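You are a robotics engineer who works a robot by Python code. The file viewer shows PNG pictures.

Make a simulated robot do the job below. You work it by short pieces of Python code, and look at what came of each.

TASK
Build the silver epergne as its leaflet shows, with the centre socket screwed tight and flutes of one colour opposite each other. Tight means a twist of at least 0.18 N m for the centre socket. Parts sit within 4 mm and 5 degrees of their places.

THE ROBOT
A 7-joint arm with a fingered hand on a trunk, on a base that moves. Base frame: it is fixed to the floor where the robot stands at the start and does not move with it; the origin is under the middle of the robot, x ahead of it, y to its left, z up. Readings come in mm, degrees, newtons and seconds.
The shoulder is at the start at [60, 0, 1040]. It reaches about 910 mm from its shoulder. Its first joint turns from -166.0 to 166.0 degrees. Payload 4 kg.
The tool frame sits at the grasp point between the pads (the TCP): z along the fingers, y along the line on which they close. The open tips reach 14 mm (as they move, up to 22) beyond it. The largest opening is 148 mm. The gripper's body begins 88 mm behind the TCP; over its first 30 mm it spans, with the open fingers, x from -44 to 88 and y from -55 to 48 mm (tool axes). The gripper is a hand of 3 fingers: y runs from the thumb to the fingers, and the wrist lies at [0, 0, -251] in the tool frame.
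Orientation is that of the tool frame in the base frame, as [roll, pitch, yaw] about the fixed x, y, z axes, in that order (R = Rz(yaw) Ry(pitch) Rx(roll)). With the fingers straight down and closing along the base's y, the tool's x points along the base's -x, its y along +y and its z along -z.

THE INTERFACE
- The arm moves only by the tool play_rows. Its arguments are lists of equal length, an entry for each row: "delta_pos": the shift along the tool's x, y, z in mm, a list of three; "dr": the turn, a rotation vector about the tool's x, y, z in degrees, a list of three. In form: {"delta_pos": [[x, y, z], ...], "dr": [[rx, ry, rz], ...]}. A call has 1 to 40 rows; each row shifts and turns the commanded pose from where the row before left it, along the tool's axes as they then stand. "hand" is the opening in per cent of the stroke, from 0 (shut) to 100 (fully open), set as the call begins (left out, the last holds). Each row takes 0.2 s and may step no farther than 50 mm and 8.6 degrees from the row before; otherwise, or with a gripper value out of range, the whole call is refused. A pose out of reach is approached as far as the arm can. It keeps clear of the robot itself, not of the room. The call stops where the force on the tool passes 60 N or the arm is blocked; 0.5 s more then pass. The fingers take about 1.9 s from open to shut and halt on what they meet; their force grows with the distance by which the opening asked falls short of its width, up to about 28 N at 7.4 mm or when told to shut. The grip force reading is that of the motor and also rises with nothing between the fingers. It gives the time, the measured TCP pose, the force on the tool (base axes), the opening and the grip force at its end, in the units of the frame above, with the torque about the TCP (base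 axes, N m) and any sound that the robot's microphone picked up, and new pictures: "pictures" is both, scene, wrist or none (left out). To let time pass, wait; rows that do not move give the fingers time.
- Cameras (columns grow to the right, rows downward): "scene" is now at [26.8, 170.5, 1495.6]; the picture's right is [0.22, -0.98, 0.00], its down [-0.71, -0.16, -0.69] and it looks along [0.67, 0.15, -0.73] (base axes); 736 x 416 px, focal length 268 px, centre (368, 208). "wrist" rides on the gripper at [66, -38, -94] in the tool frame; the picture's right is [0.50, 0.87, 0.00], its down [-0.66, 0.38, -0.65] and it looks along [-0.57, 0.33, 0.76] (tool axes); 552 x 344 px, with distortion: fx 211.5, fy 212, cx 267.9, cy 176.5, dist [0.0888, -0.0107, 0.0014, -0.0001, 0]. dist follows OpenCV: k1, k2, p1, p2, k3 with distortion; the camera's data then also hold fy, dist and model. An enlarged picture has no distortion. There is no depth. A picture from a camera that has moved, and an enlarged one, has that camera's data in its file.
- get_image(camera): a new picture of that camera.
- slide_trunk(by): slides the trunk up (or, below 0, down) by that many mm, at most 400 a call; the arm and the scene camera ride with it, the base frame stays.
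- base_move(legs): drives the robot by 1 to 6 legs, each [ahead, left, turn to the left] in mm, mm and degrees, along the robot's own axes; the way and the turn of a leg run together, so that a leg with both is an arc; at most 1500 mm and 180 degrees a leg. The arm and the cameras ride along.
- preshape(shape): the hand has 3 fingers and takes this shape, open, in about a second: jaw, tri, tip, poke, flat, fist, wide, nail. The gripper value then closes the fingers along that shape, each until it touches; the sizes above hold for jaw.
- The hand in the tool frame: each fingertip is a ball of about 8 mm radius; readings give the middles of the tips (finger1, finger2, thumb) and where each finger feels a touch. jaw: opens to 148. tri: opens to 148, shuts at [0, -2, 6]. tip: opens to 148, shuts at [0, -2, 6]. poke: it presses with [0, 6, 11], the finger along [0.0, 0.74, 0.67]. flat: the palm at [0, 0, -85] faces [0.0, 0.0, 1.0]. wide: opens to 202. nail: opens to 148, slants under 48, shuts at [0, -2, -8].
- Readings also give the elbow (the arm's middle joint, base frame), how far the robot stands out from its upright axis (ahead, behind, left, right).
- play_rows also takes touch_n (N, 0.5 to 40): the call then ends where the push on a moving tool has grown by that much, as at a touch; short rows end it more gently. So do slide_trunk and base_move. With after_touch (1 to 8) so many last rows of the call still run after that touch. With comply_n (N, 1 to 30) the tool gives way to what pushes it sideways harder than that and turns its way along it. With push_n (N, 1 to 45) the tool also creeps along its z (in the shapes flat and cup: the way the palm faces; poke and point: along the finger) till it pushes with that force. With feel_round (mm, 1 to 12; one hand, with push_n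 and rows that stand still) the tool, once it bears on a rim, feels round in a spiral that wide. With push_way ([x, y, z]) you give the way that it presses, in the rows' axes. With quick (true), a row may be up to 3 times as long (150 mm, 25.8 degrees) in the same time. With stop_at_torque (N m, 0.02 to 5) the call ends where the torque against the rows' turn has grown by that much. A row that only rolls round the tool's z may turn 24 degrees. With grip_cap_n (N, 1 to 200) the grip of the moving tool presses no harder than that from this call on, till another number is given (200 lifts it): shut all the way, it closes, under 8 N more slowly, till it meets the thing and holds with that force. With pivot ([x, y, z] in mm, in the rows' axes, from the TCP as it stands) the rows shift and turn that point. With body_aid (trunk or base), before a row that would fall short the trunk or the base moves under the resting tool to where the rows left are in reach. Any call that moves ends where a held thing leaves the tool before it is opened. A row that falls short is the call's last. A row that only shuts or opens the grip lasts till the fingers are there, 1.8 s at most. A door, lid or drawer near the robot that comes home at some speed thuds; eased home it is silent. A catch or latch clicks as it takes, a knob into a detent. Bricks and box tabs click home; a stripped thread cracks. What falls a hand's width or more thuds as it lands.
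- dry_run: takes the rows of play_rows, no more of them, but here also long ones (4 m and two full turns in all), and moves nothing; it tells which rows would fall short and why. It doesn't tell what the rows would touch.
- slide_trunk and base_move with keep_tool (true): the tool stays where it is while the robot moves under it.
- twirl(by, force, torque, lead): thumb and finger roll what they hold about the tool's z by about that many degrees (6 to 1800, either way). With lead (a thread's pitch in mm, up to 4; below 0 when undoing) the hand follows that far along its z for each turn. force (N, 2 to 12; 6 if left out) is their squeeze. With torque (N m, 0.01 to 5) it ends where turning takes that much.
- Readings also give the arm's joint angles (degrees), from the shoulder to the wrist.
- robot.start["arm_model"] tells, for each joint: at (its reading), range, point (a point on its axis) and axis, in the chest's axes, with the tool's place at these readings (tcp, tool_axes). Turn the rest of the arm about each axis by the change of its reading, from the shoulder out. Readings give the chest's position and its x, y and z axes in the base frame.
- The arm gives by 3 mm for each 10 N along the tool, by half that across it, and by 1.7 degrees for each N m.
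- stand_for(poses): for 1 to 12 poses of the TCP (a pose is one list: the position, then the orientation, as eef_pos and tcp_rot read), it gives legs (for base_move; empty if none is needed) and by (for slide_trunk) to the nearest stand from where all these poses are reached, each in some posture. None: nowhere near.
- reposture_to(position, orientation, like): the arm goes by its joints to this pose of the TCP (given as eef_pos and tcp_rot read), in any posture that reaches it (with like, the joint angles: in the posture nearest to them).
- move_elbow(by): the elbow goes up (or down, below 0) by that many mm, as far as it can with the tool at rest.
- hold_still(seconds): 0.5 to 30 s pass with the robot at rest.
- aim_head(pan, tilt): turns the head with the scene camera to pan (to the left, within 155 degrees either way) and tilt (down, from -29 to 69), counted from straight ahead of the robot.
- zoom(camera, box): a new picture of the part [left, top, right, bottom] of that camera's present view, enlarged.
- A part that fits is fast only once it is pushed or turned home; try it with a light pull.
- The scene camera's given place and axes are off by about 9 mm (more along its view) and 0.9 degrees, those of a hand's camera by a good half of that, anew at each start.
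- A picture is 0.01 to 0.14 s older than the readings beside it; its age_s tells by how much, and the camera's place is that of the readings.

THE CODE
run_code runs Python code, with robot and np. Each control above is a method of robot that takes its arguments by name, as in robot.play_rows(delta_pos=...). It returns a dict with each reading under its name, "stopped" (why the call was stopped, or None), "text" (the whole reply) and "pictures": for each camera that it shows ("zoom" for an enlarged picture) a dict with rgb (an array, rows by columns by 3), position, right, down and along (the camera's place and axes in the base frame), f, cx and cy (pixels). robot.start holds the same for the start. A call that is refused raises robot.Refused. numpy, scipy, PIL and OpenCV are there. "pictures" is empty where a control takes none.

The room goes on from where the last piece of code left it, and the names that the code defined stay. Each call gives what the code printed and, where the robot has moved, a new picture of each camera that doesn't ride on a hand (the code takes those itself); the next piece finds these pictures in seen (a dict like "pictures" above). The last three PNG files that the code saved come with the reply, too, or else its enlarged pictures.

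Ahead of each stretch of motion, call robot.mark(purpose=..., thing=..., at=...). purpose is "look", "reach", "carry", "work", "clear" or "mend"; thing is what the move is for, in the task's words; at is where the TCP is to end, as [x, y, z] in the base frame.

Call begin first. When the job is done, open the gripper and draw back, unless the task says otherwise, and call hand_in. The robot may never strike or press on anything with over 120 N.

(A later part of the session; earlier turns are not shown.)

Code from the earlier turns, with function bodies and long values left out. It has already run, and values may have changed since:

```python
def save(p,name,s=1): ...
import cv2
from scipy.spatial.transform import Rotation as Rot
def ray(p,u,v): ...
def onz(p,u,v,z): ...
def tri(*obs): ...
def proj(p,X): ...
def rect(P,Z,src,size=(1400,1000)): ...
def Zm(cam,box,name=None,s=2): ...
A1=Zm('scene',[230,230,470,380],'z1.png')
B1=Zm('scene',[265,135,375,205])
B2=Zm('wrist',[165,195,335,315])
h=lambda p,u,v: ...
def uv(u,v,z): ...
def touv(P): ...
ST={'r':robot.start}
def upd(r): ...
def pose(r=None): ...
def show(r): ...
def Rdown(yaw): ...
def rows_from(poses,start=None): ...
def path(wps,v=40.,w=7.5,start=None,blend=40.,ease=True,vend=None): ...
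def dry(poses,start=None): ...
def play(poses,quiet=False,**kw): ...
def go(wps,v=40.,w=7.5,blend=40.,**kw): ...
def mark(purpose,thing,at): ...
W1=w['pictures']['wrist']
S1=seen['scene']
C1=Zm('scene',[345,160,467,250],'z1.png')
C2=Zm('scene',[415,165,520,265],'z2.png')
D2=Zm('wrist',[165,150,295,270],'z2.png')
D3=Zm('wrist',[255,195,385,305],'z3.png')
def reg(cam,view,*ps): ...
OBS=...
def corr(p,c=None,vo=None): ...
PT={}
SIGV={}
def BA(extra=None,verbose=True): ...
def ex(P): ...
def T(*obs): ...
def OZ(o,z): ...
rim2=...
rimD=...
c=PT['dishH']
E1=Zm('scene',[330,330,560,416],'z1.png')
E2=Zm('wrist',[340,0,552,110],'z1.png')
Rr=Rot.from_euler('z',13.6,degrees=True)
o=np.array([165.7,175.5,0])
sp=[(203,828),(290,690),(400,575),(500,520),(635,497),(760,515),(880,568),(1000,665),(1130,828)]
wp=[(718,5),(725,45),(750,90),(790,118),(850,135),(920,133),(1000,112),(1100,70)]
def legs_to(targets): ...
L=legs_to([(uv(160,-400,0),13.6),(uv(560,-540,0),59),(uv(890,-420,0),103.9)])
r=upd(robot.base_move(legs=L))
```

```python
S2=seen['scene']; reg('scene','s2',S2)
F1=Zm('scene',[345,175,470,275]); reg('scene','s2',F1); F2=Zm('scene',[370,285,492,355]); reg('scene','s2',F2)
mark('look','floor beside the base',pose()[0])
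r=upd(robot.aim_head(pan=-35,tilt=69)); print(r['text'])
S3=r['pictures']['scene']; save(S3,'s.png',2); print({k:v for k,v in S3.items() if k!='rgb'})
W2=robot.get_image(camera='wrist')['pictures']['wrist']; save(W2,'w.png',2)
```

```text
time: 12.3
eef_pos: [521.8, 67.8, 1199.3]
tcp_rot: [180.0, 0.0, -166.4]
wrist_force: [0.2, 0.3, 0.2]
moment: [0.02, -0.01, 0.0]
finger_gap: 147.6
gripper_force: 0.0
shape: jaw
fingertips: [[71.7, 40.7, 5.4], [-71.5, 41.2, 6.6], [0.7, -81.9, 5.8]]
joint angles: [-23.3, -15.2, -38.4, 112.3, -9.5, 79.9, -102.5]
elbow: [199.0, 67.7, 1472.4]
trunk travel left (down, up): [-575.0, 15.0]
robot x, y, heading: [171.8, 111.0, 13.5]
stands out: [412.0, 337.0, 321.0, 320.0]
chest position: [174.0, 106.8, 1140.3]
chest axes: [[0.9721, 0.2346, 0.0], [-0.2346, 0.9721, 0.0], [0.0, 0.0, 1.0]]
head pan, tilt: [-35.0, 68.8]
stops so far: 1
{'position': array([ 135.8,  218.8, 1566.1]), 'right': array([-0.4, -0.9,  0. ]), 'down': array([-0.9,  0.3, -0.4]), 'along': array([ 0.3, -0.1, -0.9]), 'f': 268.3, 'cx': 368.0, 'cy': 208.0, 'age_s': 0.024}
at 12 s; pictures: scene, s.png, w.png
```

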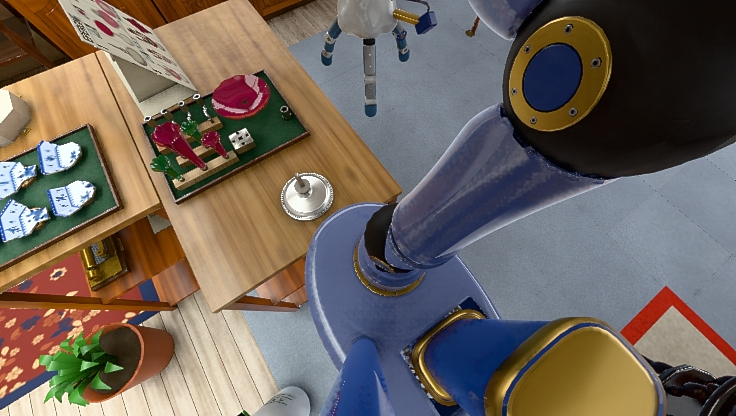

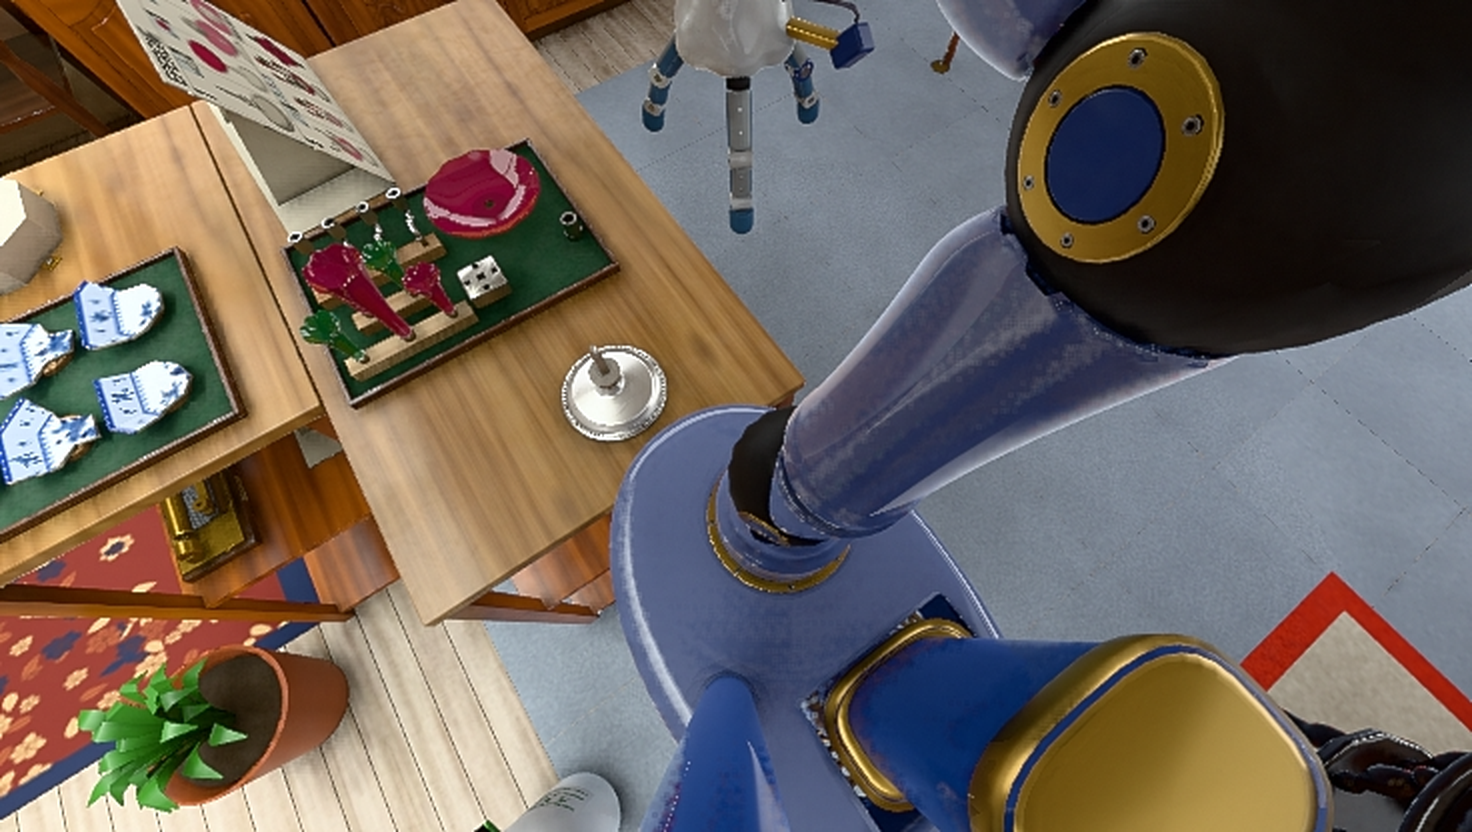

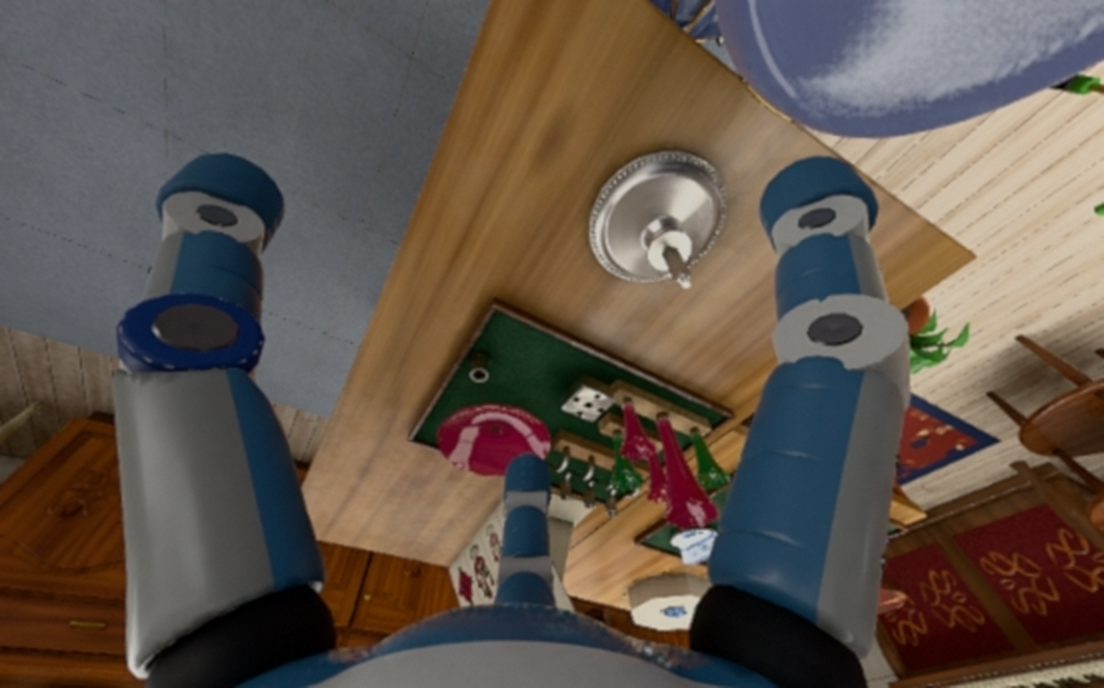

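```python
reg('scene','s3',S3); reg('wrist','w2',W2)
G1=Zm('wrist',[305,0,405,62],'z1.png'); G2=Zm('scene',[230,225,352,325],'z2.png'); reg('wrist','w2',G1); reg('scene','s3',G2)
G3=Zm('scene',[350,160,472,240],'z3.png'); reg('scene','s3',G3)
```

```text
at 12 s; pictures: z1.png, z2.png, z3.png
```

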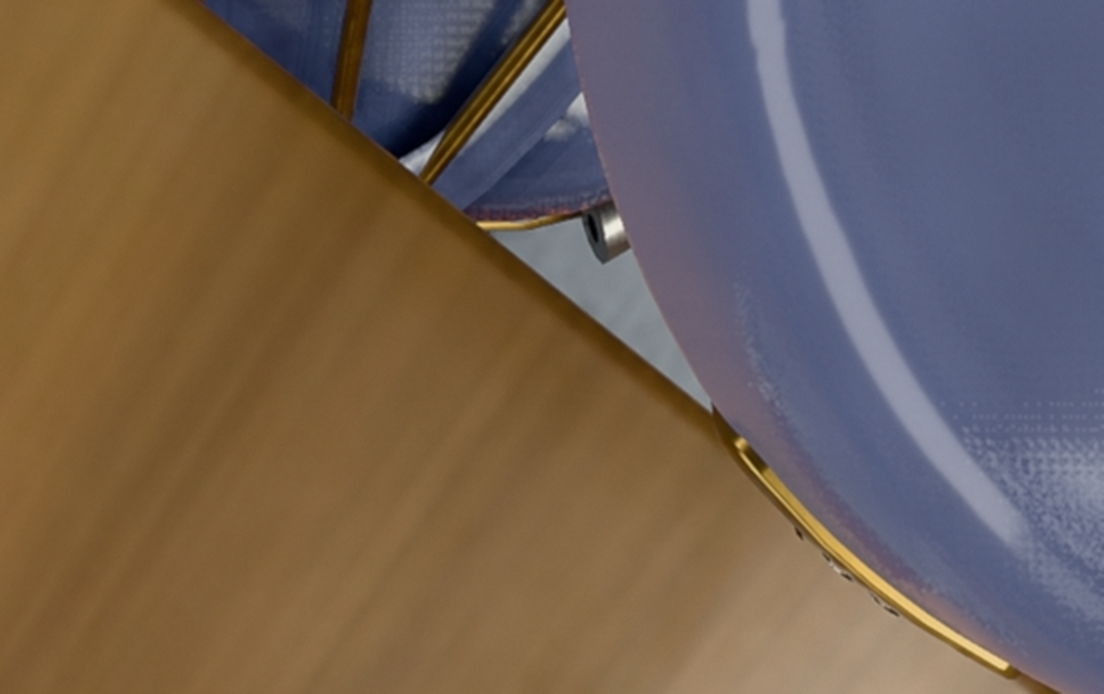

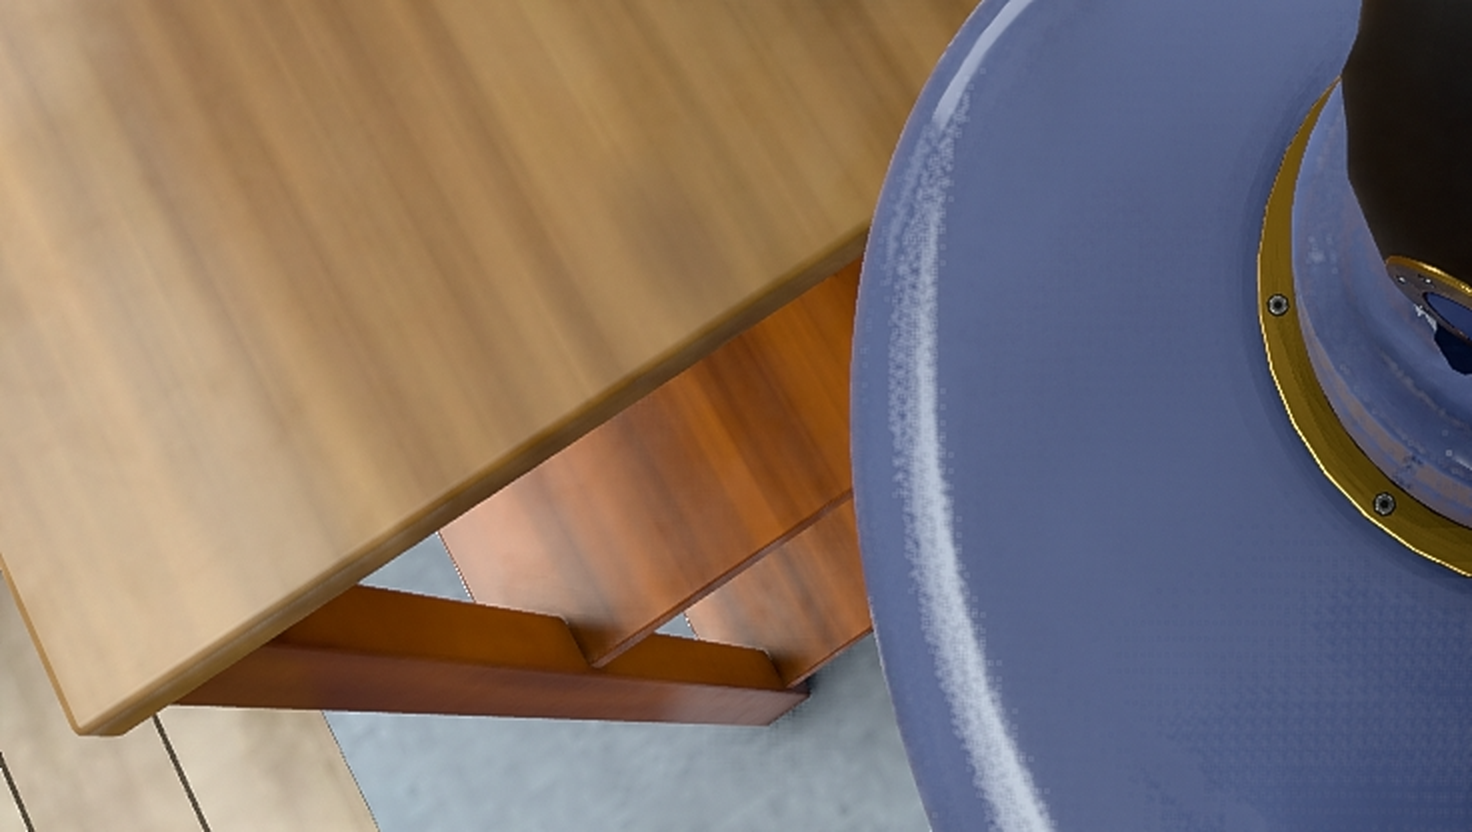

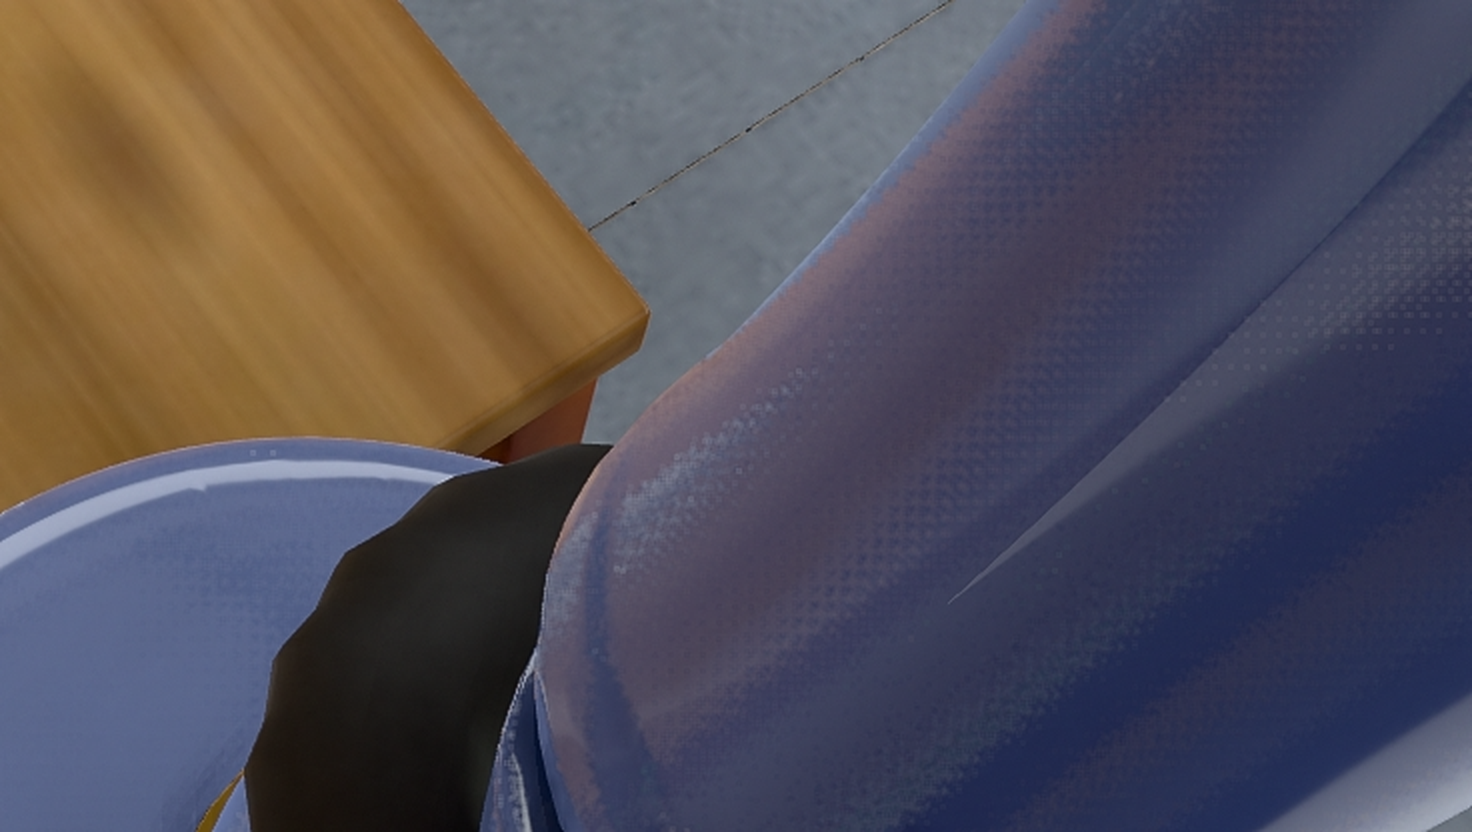

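```python
print('base edge',[np.round(Rot.from_euler('z',13.5,degrees=True).inv().apply(OZ(h(G1,*p),z)-[171.8,111,0])) for p in [(480,228),(580,213)] for z in (50,150)])
mark('reach','dish',uv(1020,-80,1200))
r=upd(robot.aim_head(pan=-5,tilt=50))
L=legs_to([(uv(90,20,0),13.5),(uv(90,-400,0),30),(uv(520,-590,0),68),(uv(890,-440,0),103.9)]); print(L)
r=upd(robot.base_move(legs=L)); print(r['text'])
print(touv(r['robot x, y, heading']))
```

```text
base edge [array([185., 229.,  50.]), array([191., 197., 150.]), array([160., 261.,  50.]), array([168., 227., 150.])]
[[-102.79448392658345, -48.61329738726777, 0.0], [-64.11313583819205, -416.5497321940392, 16.5], [240.58329487526737, -414.00712173102534, 38.0], [256.0618270570997, -314.88296621496136, 35.900000000000006]]
time: 22.8
eef_pos: [994.8, 132.0, 1199.5]
tcp_rot: [-180.0, 0.1, -74.7]
wrist_force: [-0.9, 0.2, 0.6]
moment: [-0.01, -0.02, 0.03]
finger_gap: 147.6
gripper_force: 0.0
shape: jaw
fingertips: [[71.7, 40.7, 5.4], [-71.5, 41.2, 6.6], [0.7, -81.9, 5.8]]
joint angles: [-23.3, -15.2, -38.4, 112.3, -9.5, 79.9, -102.5]
elbow: [1003.0, -193.4, 1474.4]
trunk travel left (down, up): [-575.0, 15.0]
robot x, y, heading: [962.5, -217.8, 105.0]
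stands out: [412.0, 327.0, 328.0, 320.0]
chest position: [965.7, -218.4, 1139.6]
chest axes: [[-0.2642, 0.9645, 0.0001], [-0.9645, -0.2642, -0.0002], [-0.0002, -0.0001, 1.0]]
head pan, tilt: [-5.0, 49.9]
stops so far: 1
[ 888.8 -428.7  105. ]
at 23 s; pictures: scene
```

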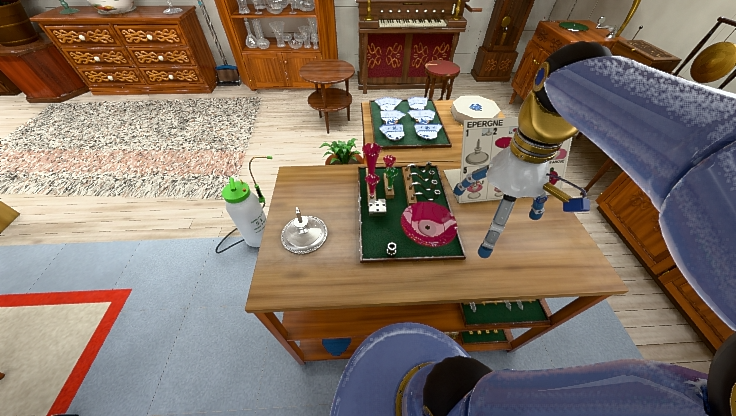

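```python
S4=seen['scene']; 
H1=Zm('scene',[345,140,467,209],'z1.png'); H2=Zm('scene',[350,195,472,264],'z2.png'); H3=Zm('scene',[245,195,367,264],'z3.png')
reg('scene','s4',S4,H1,H2,H3)
```

```text
at 23 s; pictures: z1.png, z2.png, z3.png
```

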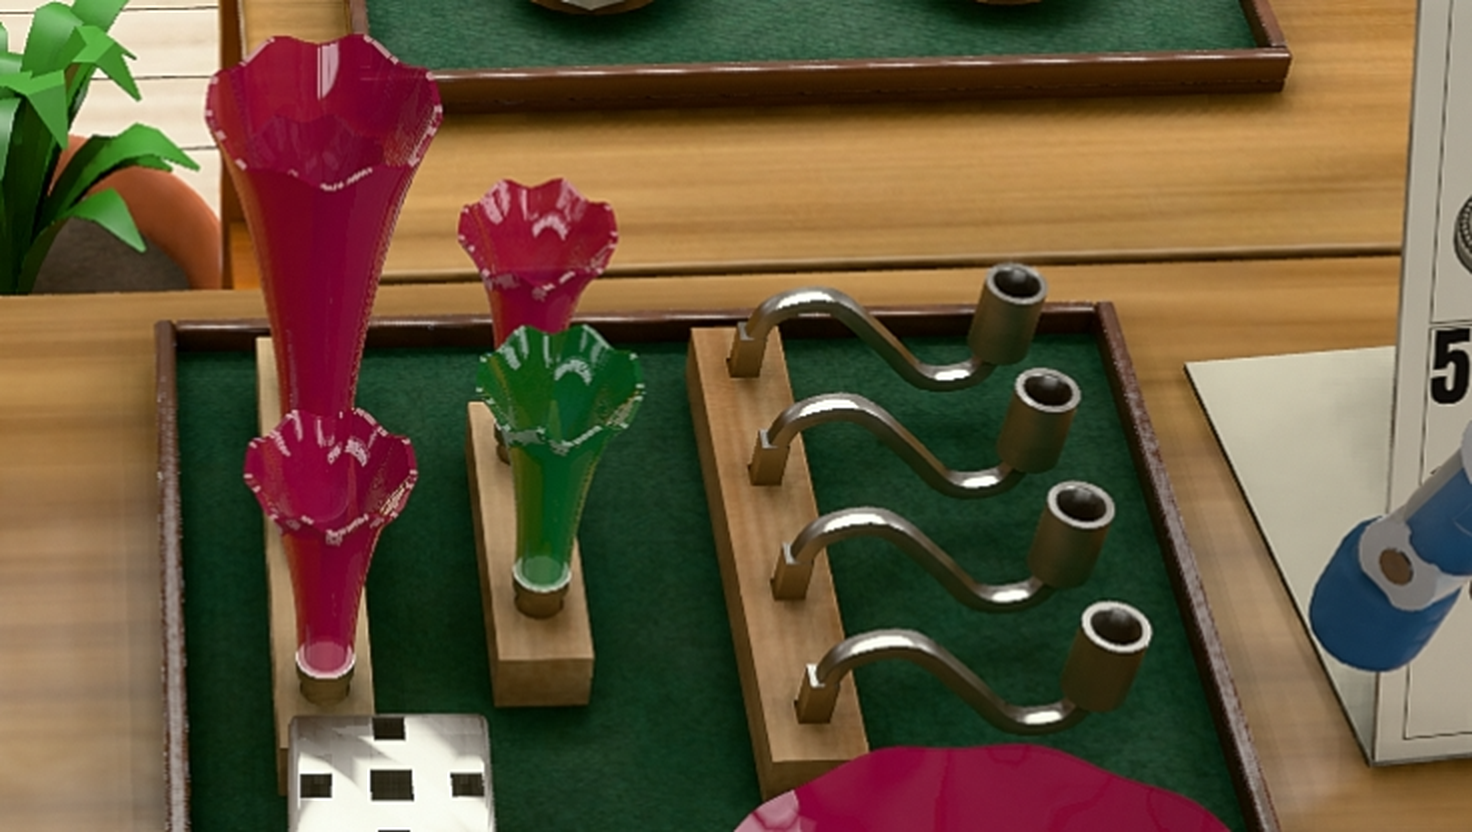

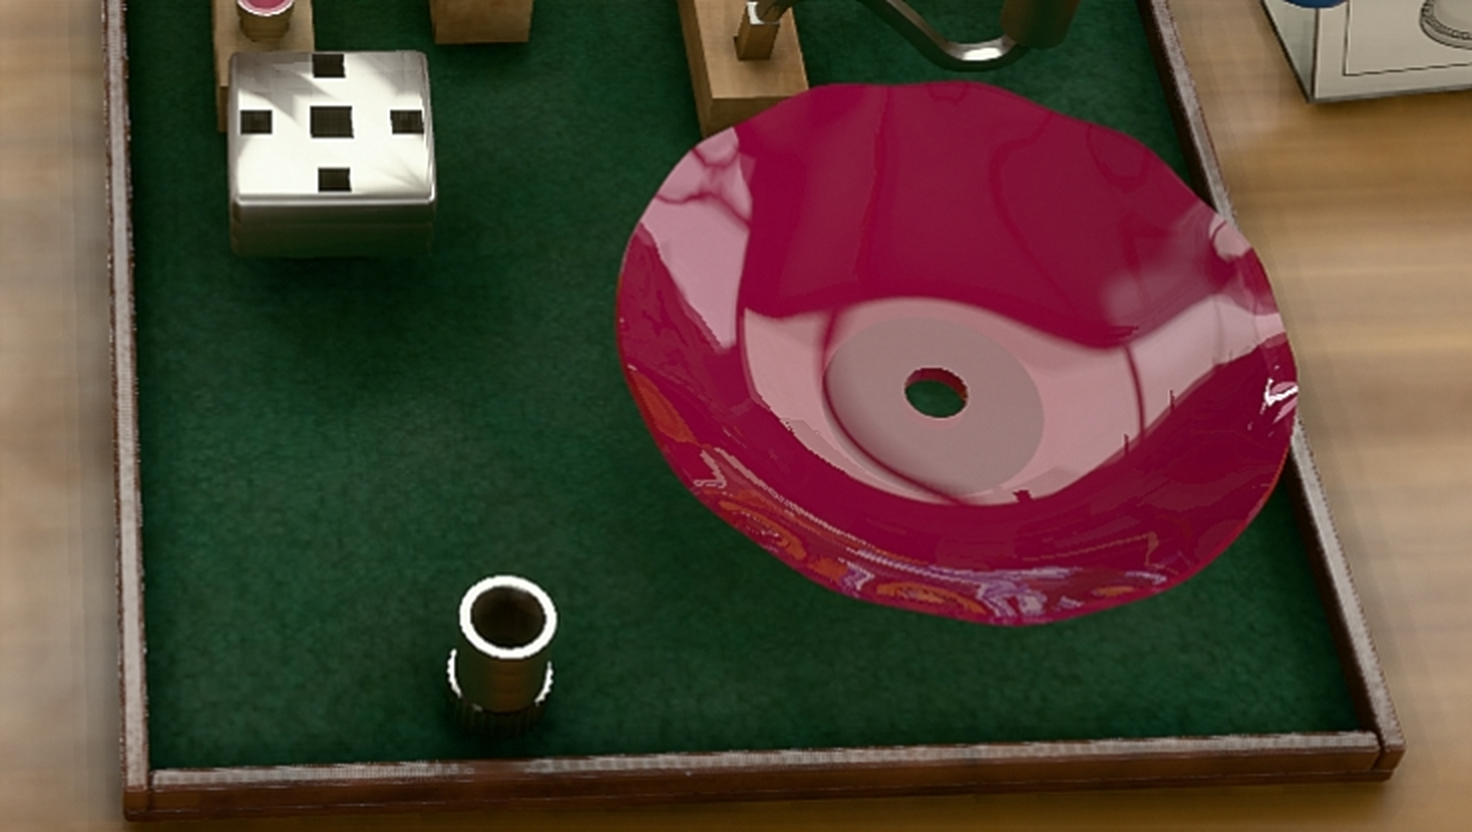

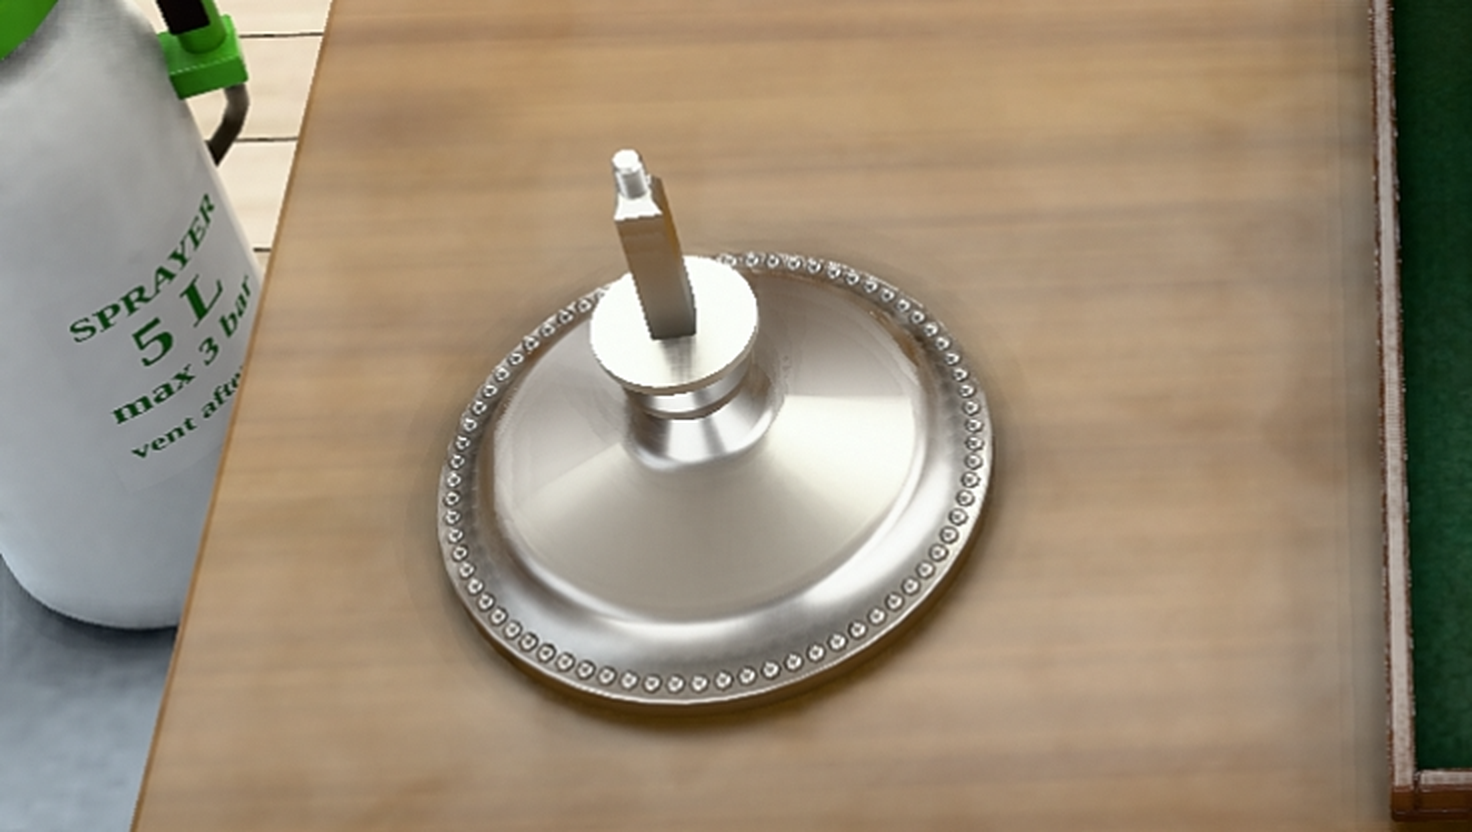

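```python
W4=robot.get_image(camera='wrist')['pictures']['wrist']; save(W4,'w.png',2); reg('wrist','w4',W4)
H4=Zm('scene',[450,110,590,210],'z1.png'); reg('scene','s4',H4)
H5=Zm('scene',[290,285,560,365],'z2.png'); reg('scene','s4',H5)
```

```text
at 23 s; pictures: w.png, z1.png, z2.png
```

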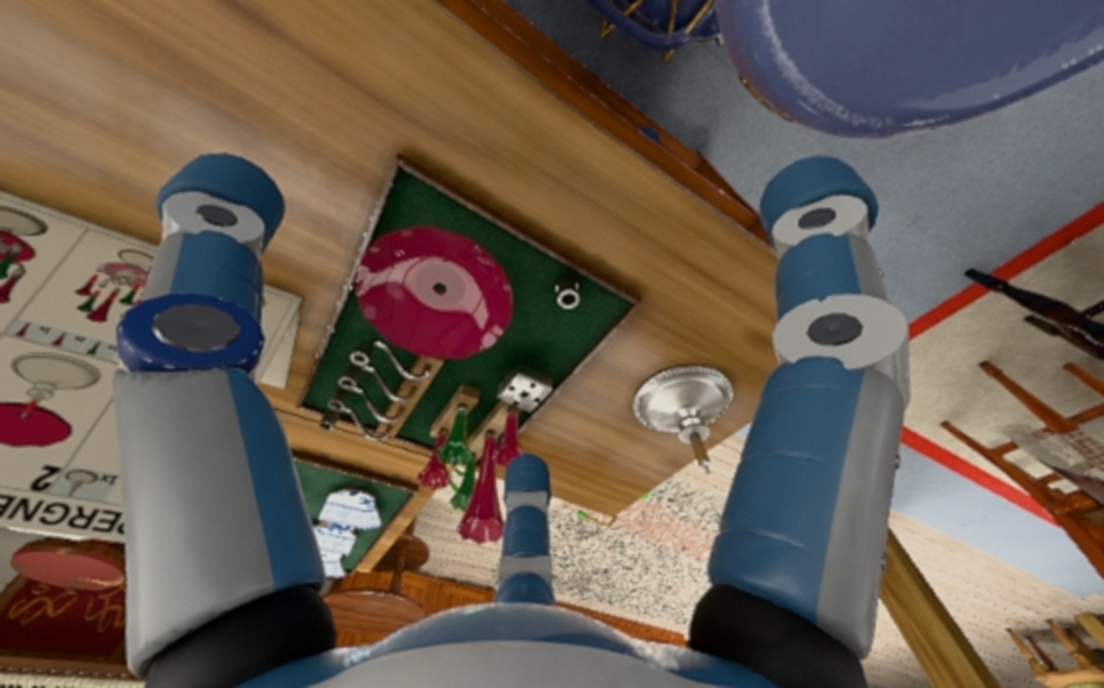

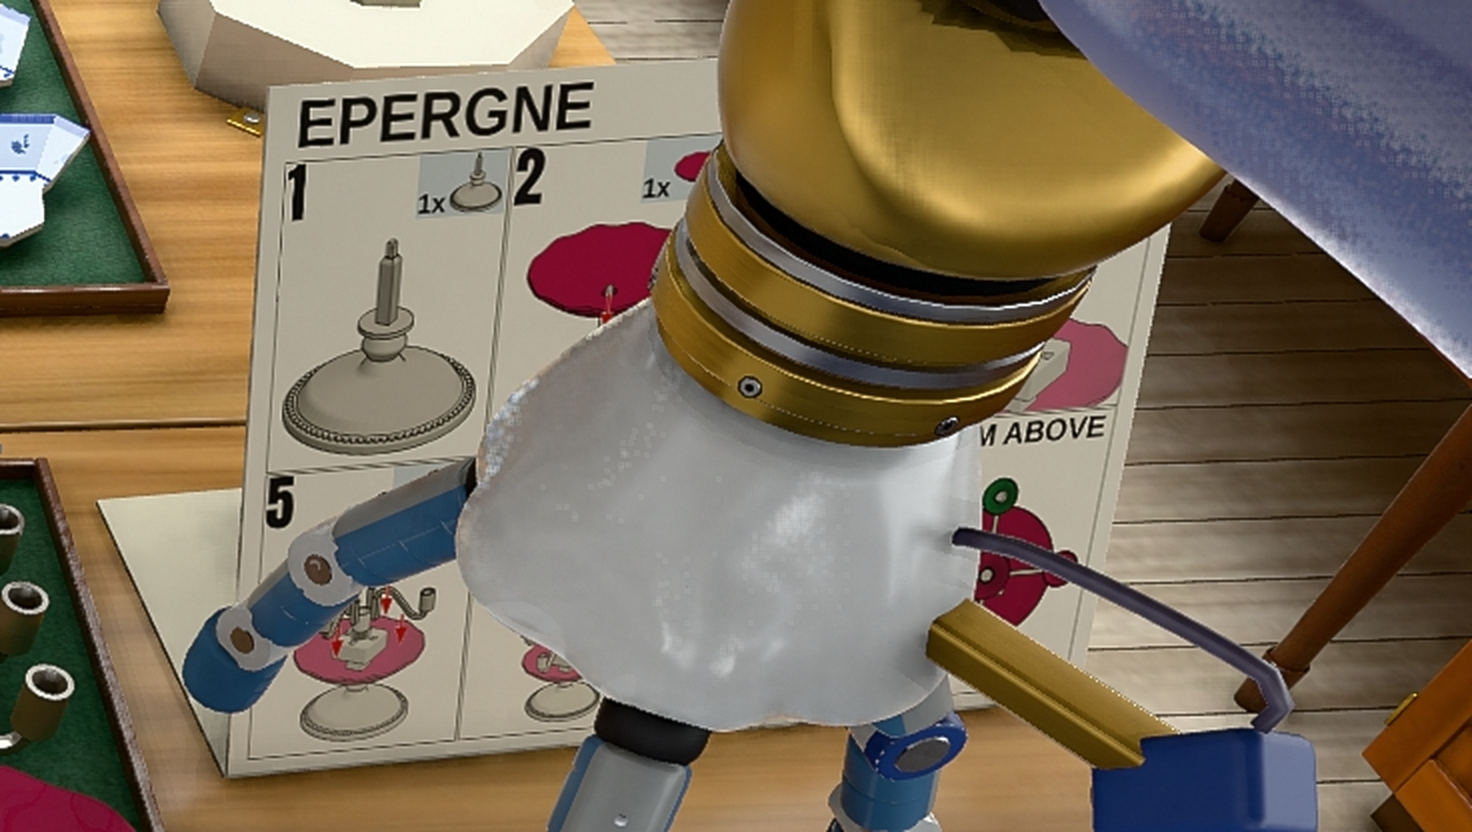

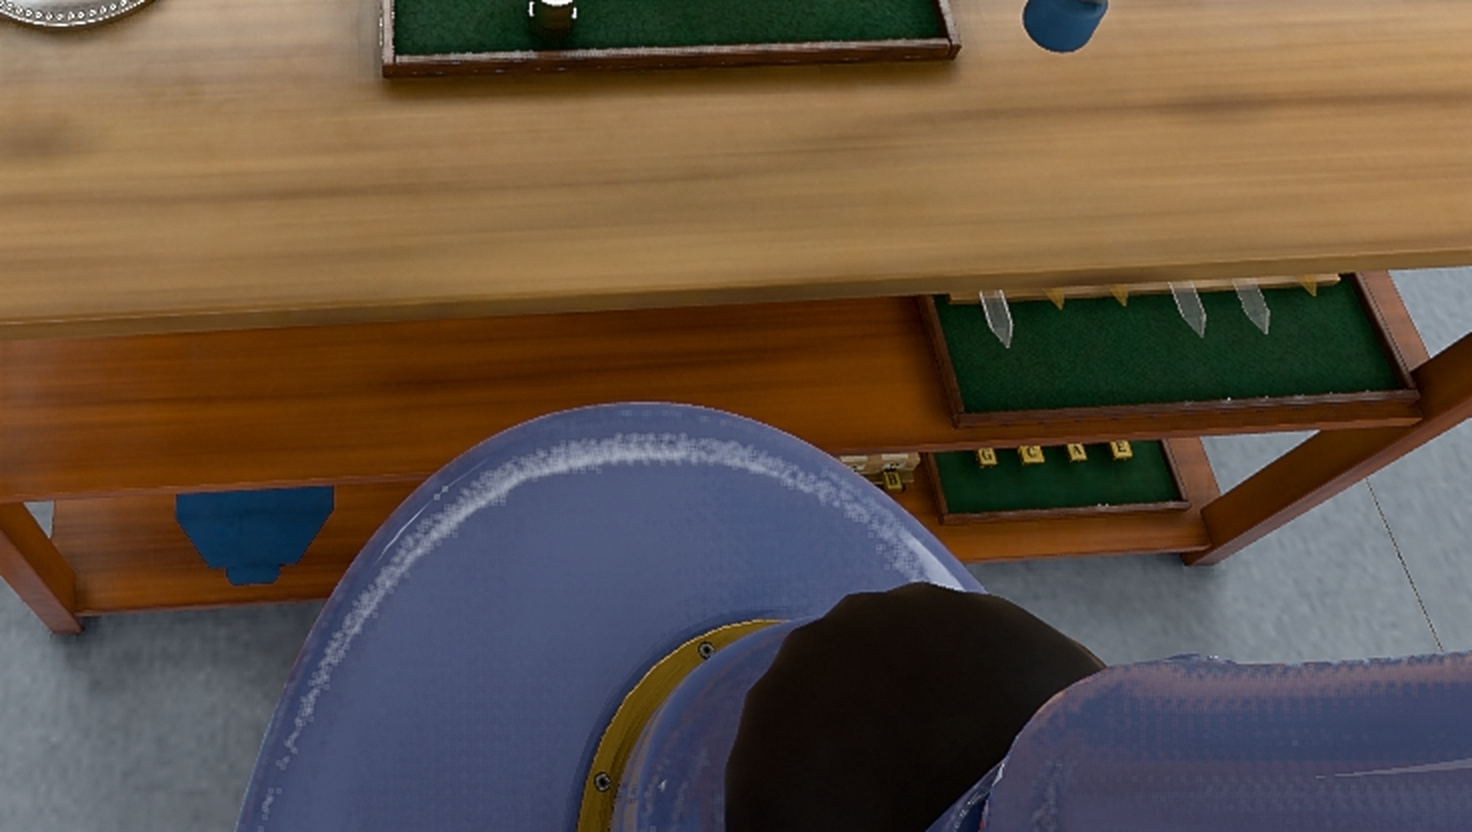

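```python
I1=Zm('wrist',[145,150,285,238],'z1.png'); I2=Zm('wrist',[170,70,330,185],'z2.png'); I3=Zm('wrist',[290,170,382,245],'z3.png'); reg('wrist','w4',I1,I2,I3)
```

```text
at 23 s; pictures: z1.png, z2.png, z3.png
```

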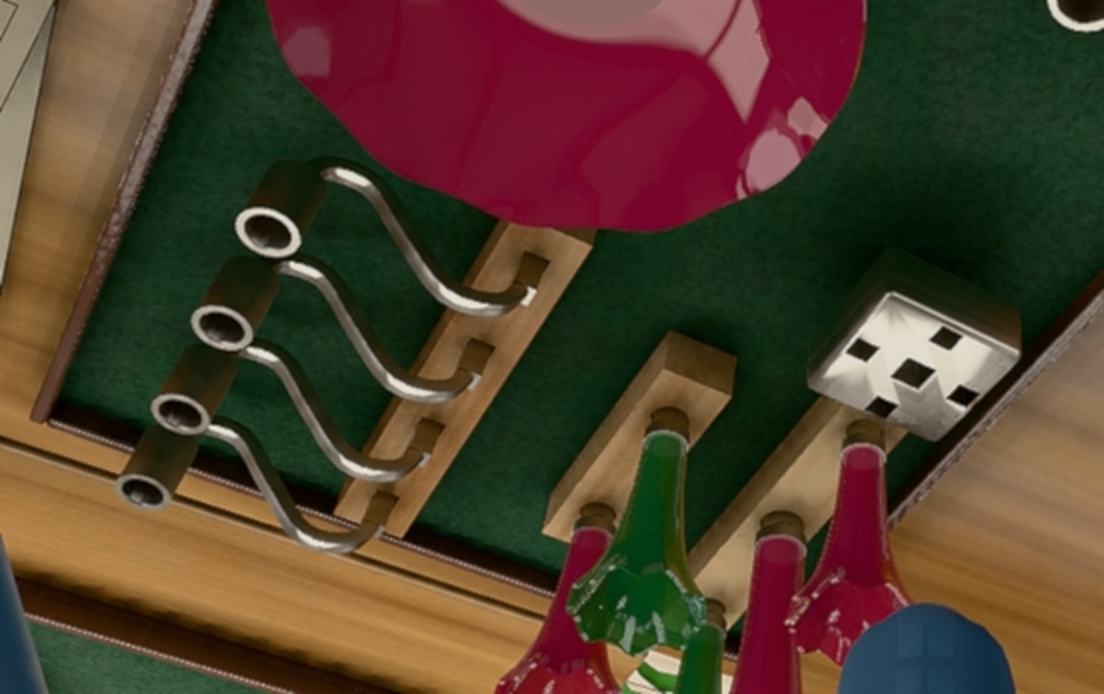

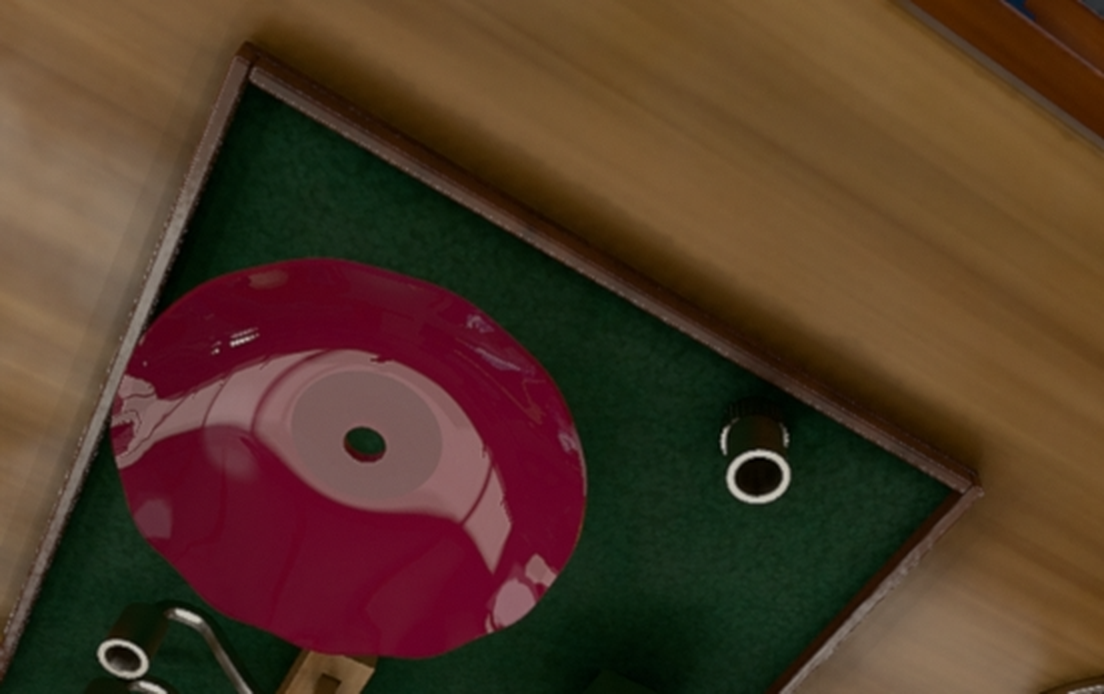

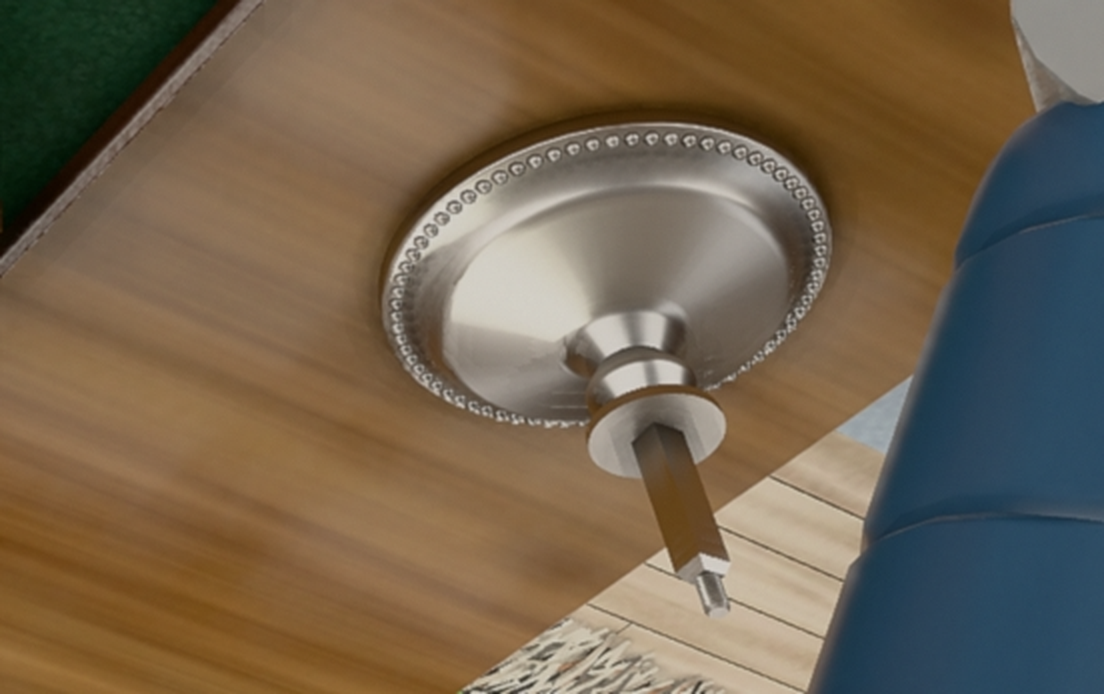

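```python
def add(n,*o): OBS.setdefault(n,[]).extend(o)
add('hubC',h(H2,332,121),h(I1,913,373)); add('hubN',h(H2,256,122),h(I1,963,396)); add('hubF',h(H2,407,121),h(I1,862,349)); add('hubL',h(H2,329,66),h(I1,880,407)); add('hubR',h(H2,334,180),h(I1,947,337))
add('sock',h(H2,508,617),h(I2,758,476)); add('dishH',h(H2,936,392),h(I2,364,444))
add('tip',h(H3,626,159),h(I3,717,611)); add('collar',h(H3,674,322),h(I3,657,434))
add('cup1',h(H1,1017,283),h(I1,142,490)); add('cup2',h(H1,1047,390),h(I1,180,412)); add('cup3',h(H1,1081,504),h(I1,221,326)); add('cup4',h(H1,1116,627),h(I1,268,231))
add('trNR',h(H2,122,790),h(I2,984,492)); add('trFR',h(H2,1405,746),h(I2,237,57)); add('trNL',h(H1,155,322))
add('fR1',h(H1,326,660),h(I1,863,455)); add('fBig',h(I1,780,548))
add('fG2',h(H1,542,573),h(I1,665,441),h(C1,742,430),h(B1,779,442)); add('fR2',h(C1,549,391),h(I1,593,537),h(B1,555,440))
add('peg4',h(H1,817,682),h(I1,522,295),h(C1,906,289)); add('peg1',h(H1,749,334),h(I1,372,527))
for v in('s0','w0','s1','w1'): SIGV[v]=[1.5,1.5,.6,.06,.06,.2]
BA(ex)
```

```text
hubC [744.8 394.6 873.6] uv [814.5 217.  873.6] sd [0.9 0.8 4.1] res [0.4 0.4 0.1 0.3 0.3 0.2 0.2]
hubN [723.  390.2 873.6] uv [792.3 217.5 873.6] sd [0.8 0.8 4.1] res [0.4 0.5 0.2 0.4 0.1 0.3 0.2 0.1]
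hubL [740.1 416.3 873.6] uv [814.8 239.1 873.6] sd [0.8 0.8 4.1] res [0.4 1.5 0.2 0.3 0.1 0.4 0.2 0.3]
hubR [749.1 373.  873.6] uv [813.8 194.9 873.6] sd [0.9 0.9 4.1] res [0.4 0.2 0.3 0.2 0.1 0.1 0.4]
hubF [766.2 399.1 873.6] uv [836.4 216.5 873.6] sd [0.9 0.9 4.1] res [0.8 0.2 0.3 0.1 0.1 0.2 0.2]
sock [817.  243.8 863.5] uv [850.9  53.7 863.5] sd [1.1 1.2 4.1] res [0.2 0.1 0.3 0.1 0. ]
dishH [927.7 364.7 830.5] uv [986.  146.6 830.5] sd [1.3 1.2 4.3] res [0.6 0.3 0.5 0.3 0.1 0. ]
tip [515.1 261.7 956.1] uv [560.8 139.2 956.1] sd [1.3 1.3 4. ] res [0.1 0.3 0.1 0.2 0. ]
collar [514.9 261.5 888.7] uv [560.6 139.  888.7] sd [1.3 1.3 4.1] res [0.2 0.3 0.4 0.5 0.3]
trNL [623.9 625.  834.2] uv [748.5 468.7 834.2] sd [1.3 1.4 4.2] res [0.7 1.4 0.6 0.8 0.5]
trNR [726.6 191.5 834.3] uv [751.   23.2 834.3] sd [1.2 1.3 4.2] res [2.  0.8 3.6 1.4 0.2]
trFR [1053.4  268.9  833.8] uv [1086.9   25.   833.8] sd [1.8 1.5 4.2] res [0.9 0.8 1.6 0.8 0.3]
tabNL [288.4 577.8 813.5] uv [411.  498.1 813.5] sd [2.6 2.8 5.2] res [0.3 1.5 0.8]
fG1 [682.  589.6 858. ] uv [797.2 421.1 858. ] sd [1.3 1.3 4.2] res [0.2 0.3 0.4 0.8]
fBig [698.  521.8 858.4] uv [797.5 351.4 858.4] sd [1.  1.1 4.2] res [0.3 0.5 0.4 0.5 0.5]
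fR1 [714.5 454.3 858. ] uv [798.3 281.9 858. ] sd [0.9 0.9 4.2] res [0.4 1.  0.2 0.3 0.3]
legL [295.2 567.7   0.1] uv [415.4 486.8   0.1] sd [3.5 3.  2. ] res [0.4 1. ]
cup1 [912.4 648.3 880.7] uv [1034.9  426.4  880.7] sd [1.5 1.7 4.3] res [0.1 0.4 0.1 0.5]
cup2 [924.3 596.6 880.8] uv [1034.8  373.4  880.8] sd [1.4 1.5 4.3] res [0.5 0.5 0.5 0.2 0.3]
cup3 [936.6 545.5 880.6] uv [1035.3  320.8  880.6] sd [1.4 1.4 4.3] res [0.1 0.2 0.2 0.2]
cup4 [948.5 494.1 880.3] uv [1035.3  268.1  880.3] sd [1.3 1.3 4.2] res [0.4 0.5 0.4 0.4 0.  0.2]
fG2 [774.3 504.5 857.5] uv [868.  317.4 857.5] sd [1.  1.  4.2] res [0.7 0.1 1.2 0.1]
fR2 [758.  572.3 858.4] uv [867.3 387.2 858.4] sd [1.1 1.2 4.3] res [0.6 0.1 0.5]
peg4 [863.6 473.5 862.4] uv [948.  267.1 862.4] sd [1.1 1.2 4.3] res [2.  0.7 1.3]
peg1 [827.5 629.4 860.4] uv [947.9 427.1 860.4] sd [1.3 2.8 4.7] res [0.2 0.4]
cost 119.33420936274209 171
cal [4.42, -0.79, 16.06, 0.59, 0.04, -0.83] [3.41, -3.0, -9.29, -0.18, 0.12, -0.05] sd [2.42, 2.78, 5.0, 0.09, 0.15, 0.16, 1.82, 2.71, 3.94, 0.1, 0.15, 0.16]
{'s0': [-0.12, -0.3, 0.1, -0.01, -0.03, 0.06], 's1': [0.81, -0.44, -0.04, -0.01, 0.01, -0.04], 's4': [-0.04, -0.01, -0.04, -0.01, 0.02, 0.0], 'w0': [-0.53, 0.15, 0.18, 0.04, -0.02, -0.1], 'w1': [-0.6, 0.89, 0.12, 0.01, -0.0, -0.06], 'w4': [0.08, -0.01, -0.12, -0.01, -0.05, 0.02]}
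at 23 s; pictures: none, as the robot has not moved
```

```python
def overlay(p,pts=(),lines=(),s=2,name=None,c=True,color=(0,255,255)):
    q=corr(p) if c else p
    im=cv2.resize(p['rgb'],None,fx=s,fy=s,interpolation=cv2.INTER_CUBIC).copy()
    for X in pts:
        u,v=proj(q,X)[0]*s
        if abs(u)<1e4 and abs(v)<1e4: cv2.drawMarker(im,(int(round(u)),int(round(v))),color,cv2.MARKER_CROSS,9,1)
    for Ln in lines:
        uvs=proj(q,np.array(Ln))*s
        cv2.polylines(im,[np.round(np.clip(uvs,-1e5,1e5)*16).astype(np.int32)],False,color,1,cv2.LINE_AA,4)
    if name: save(im,name)
    return im
def circ(c,r,n=(0,0,1),k=48):
    n=np.array(n,float);n/=np.linalg.norm(n);a=np.cross(n,[1,0,0] if abs(n[0])<.9 else [0,1,0]);a/=np.linalg.norm(a);b=np.cross(n,a)
    t=np.linspace(0,2*np.pi,k+1); return np.array(c)+r*(np.outer(np.cos(t),a)+np.outer(np.sin(t),b))
def tips(r=None):
    r=r or ST['r']; p,R=pose(r); return p+R.apply(np.array(r['fingertips']))
def ball(p,c,r): return circ(c,r,np.array(c)-corr(p)['position'])
tp=tips()
J1=Zm('wrist',[50,60,190,200]);J2=Zm('wrist',[340,60,480,200]);J3=Zm('wrist',[215,215,315,305]); reg('wrist','w4',J1,J2,J3)
ims=[overlay(J,tp,[ball(J,t,8) for t in tp],s=2) for J in (J1,J2,J3)]
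save(np.concatenate([im[:,200:900] for im in ims],1),'z1.png')
J4=Zm('scene',[440,160,600,262]); reg('scene','s4',J4); overlay(J4,tp,[ball(J4,t,8) for t in tp],name='z2.png')
```

```text
at 23 s; pictures: z2.png
```

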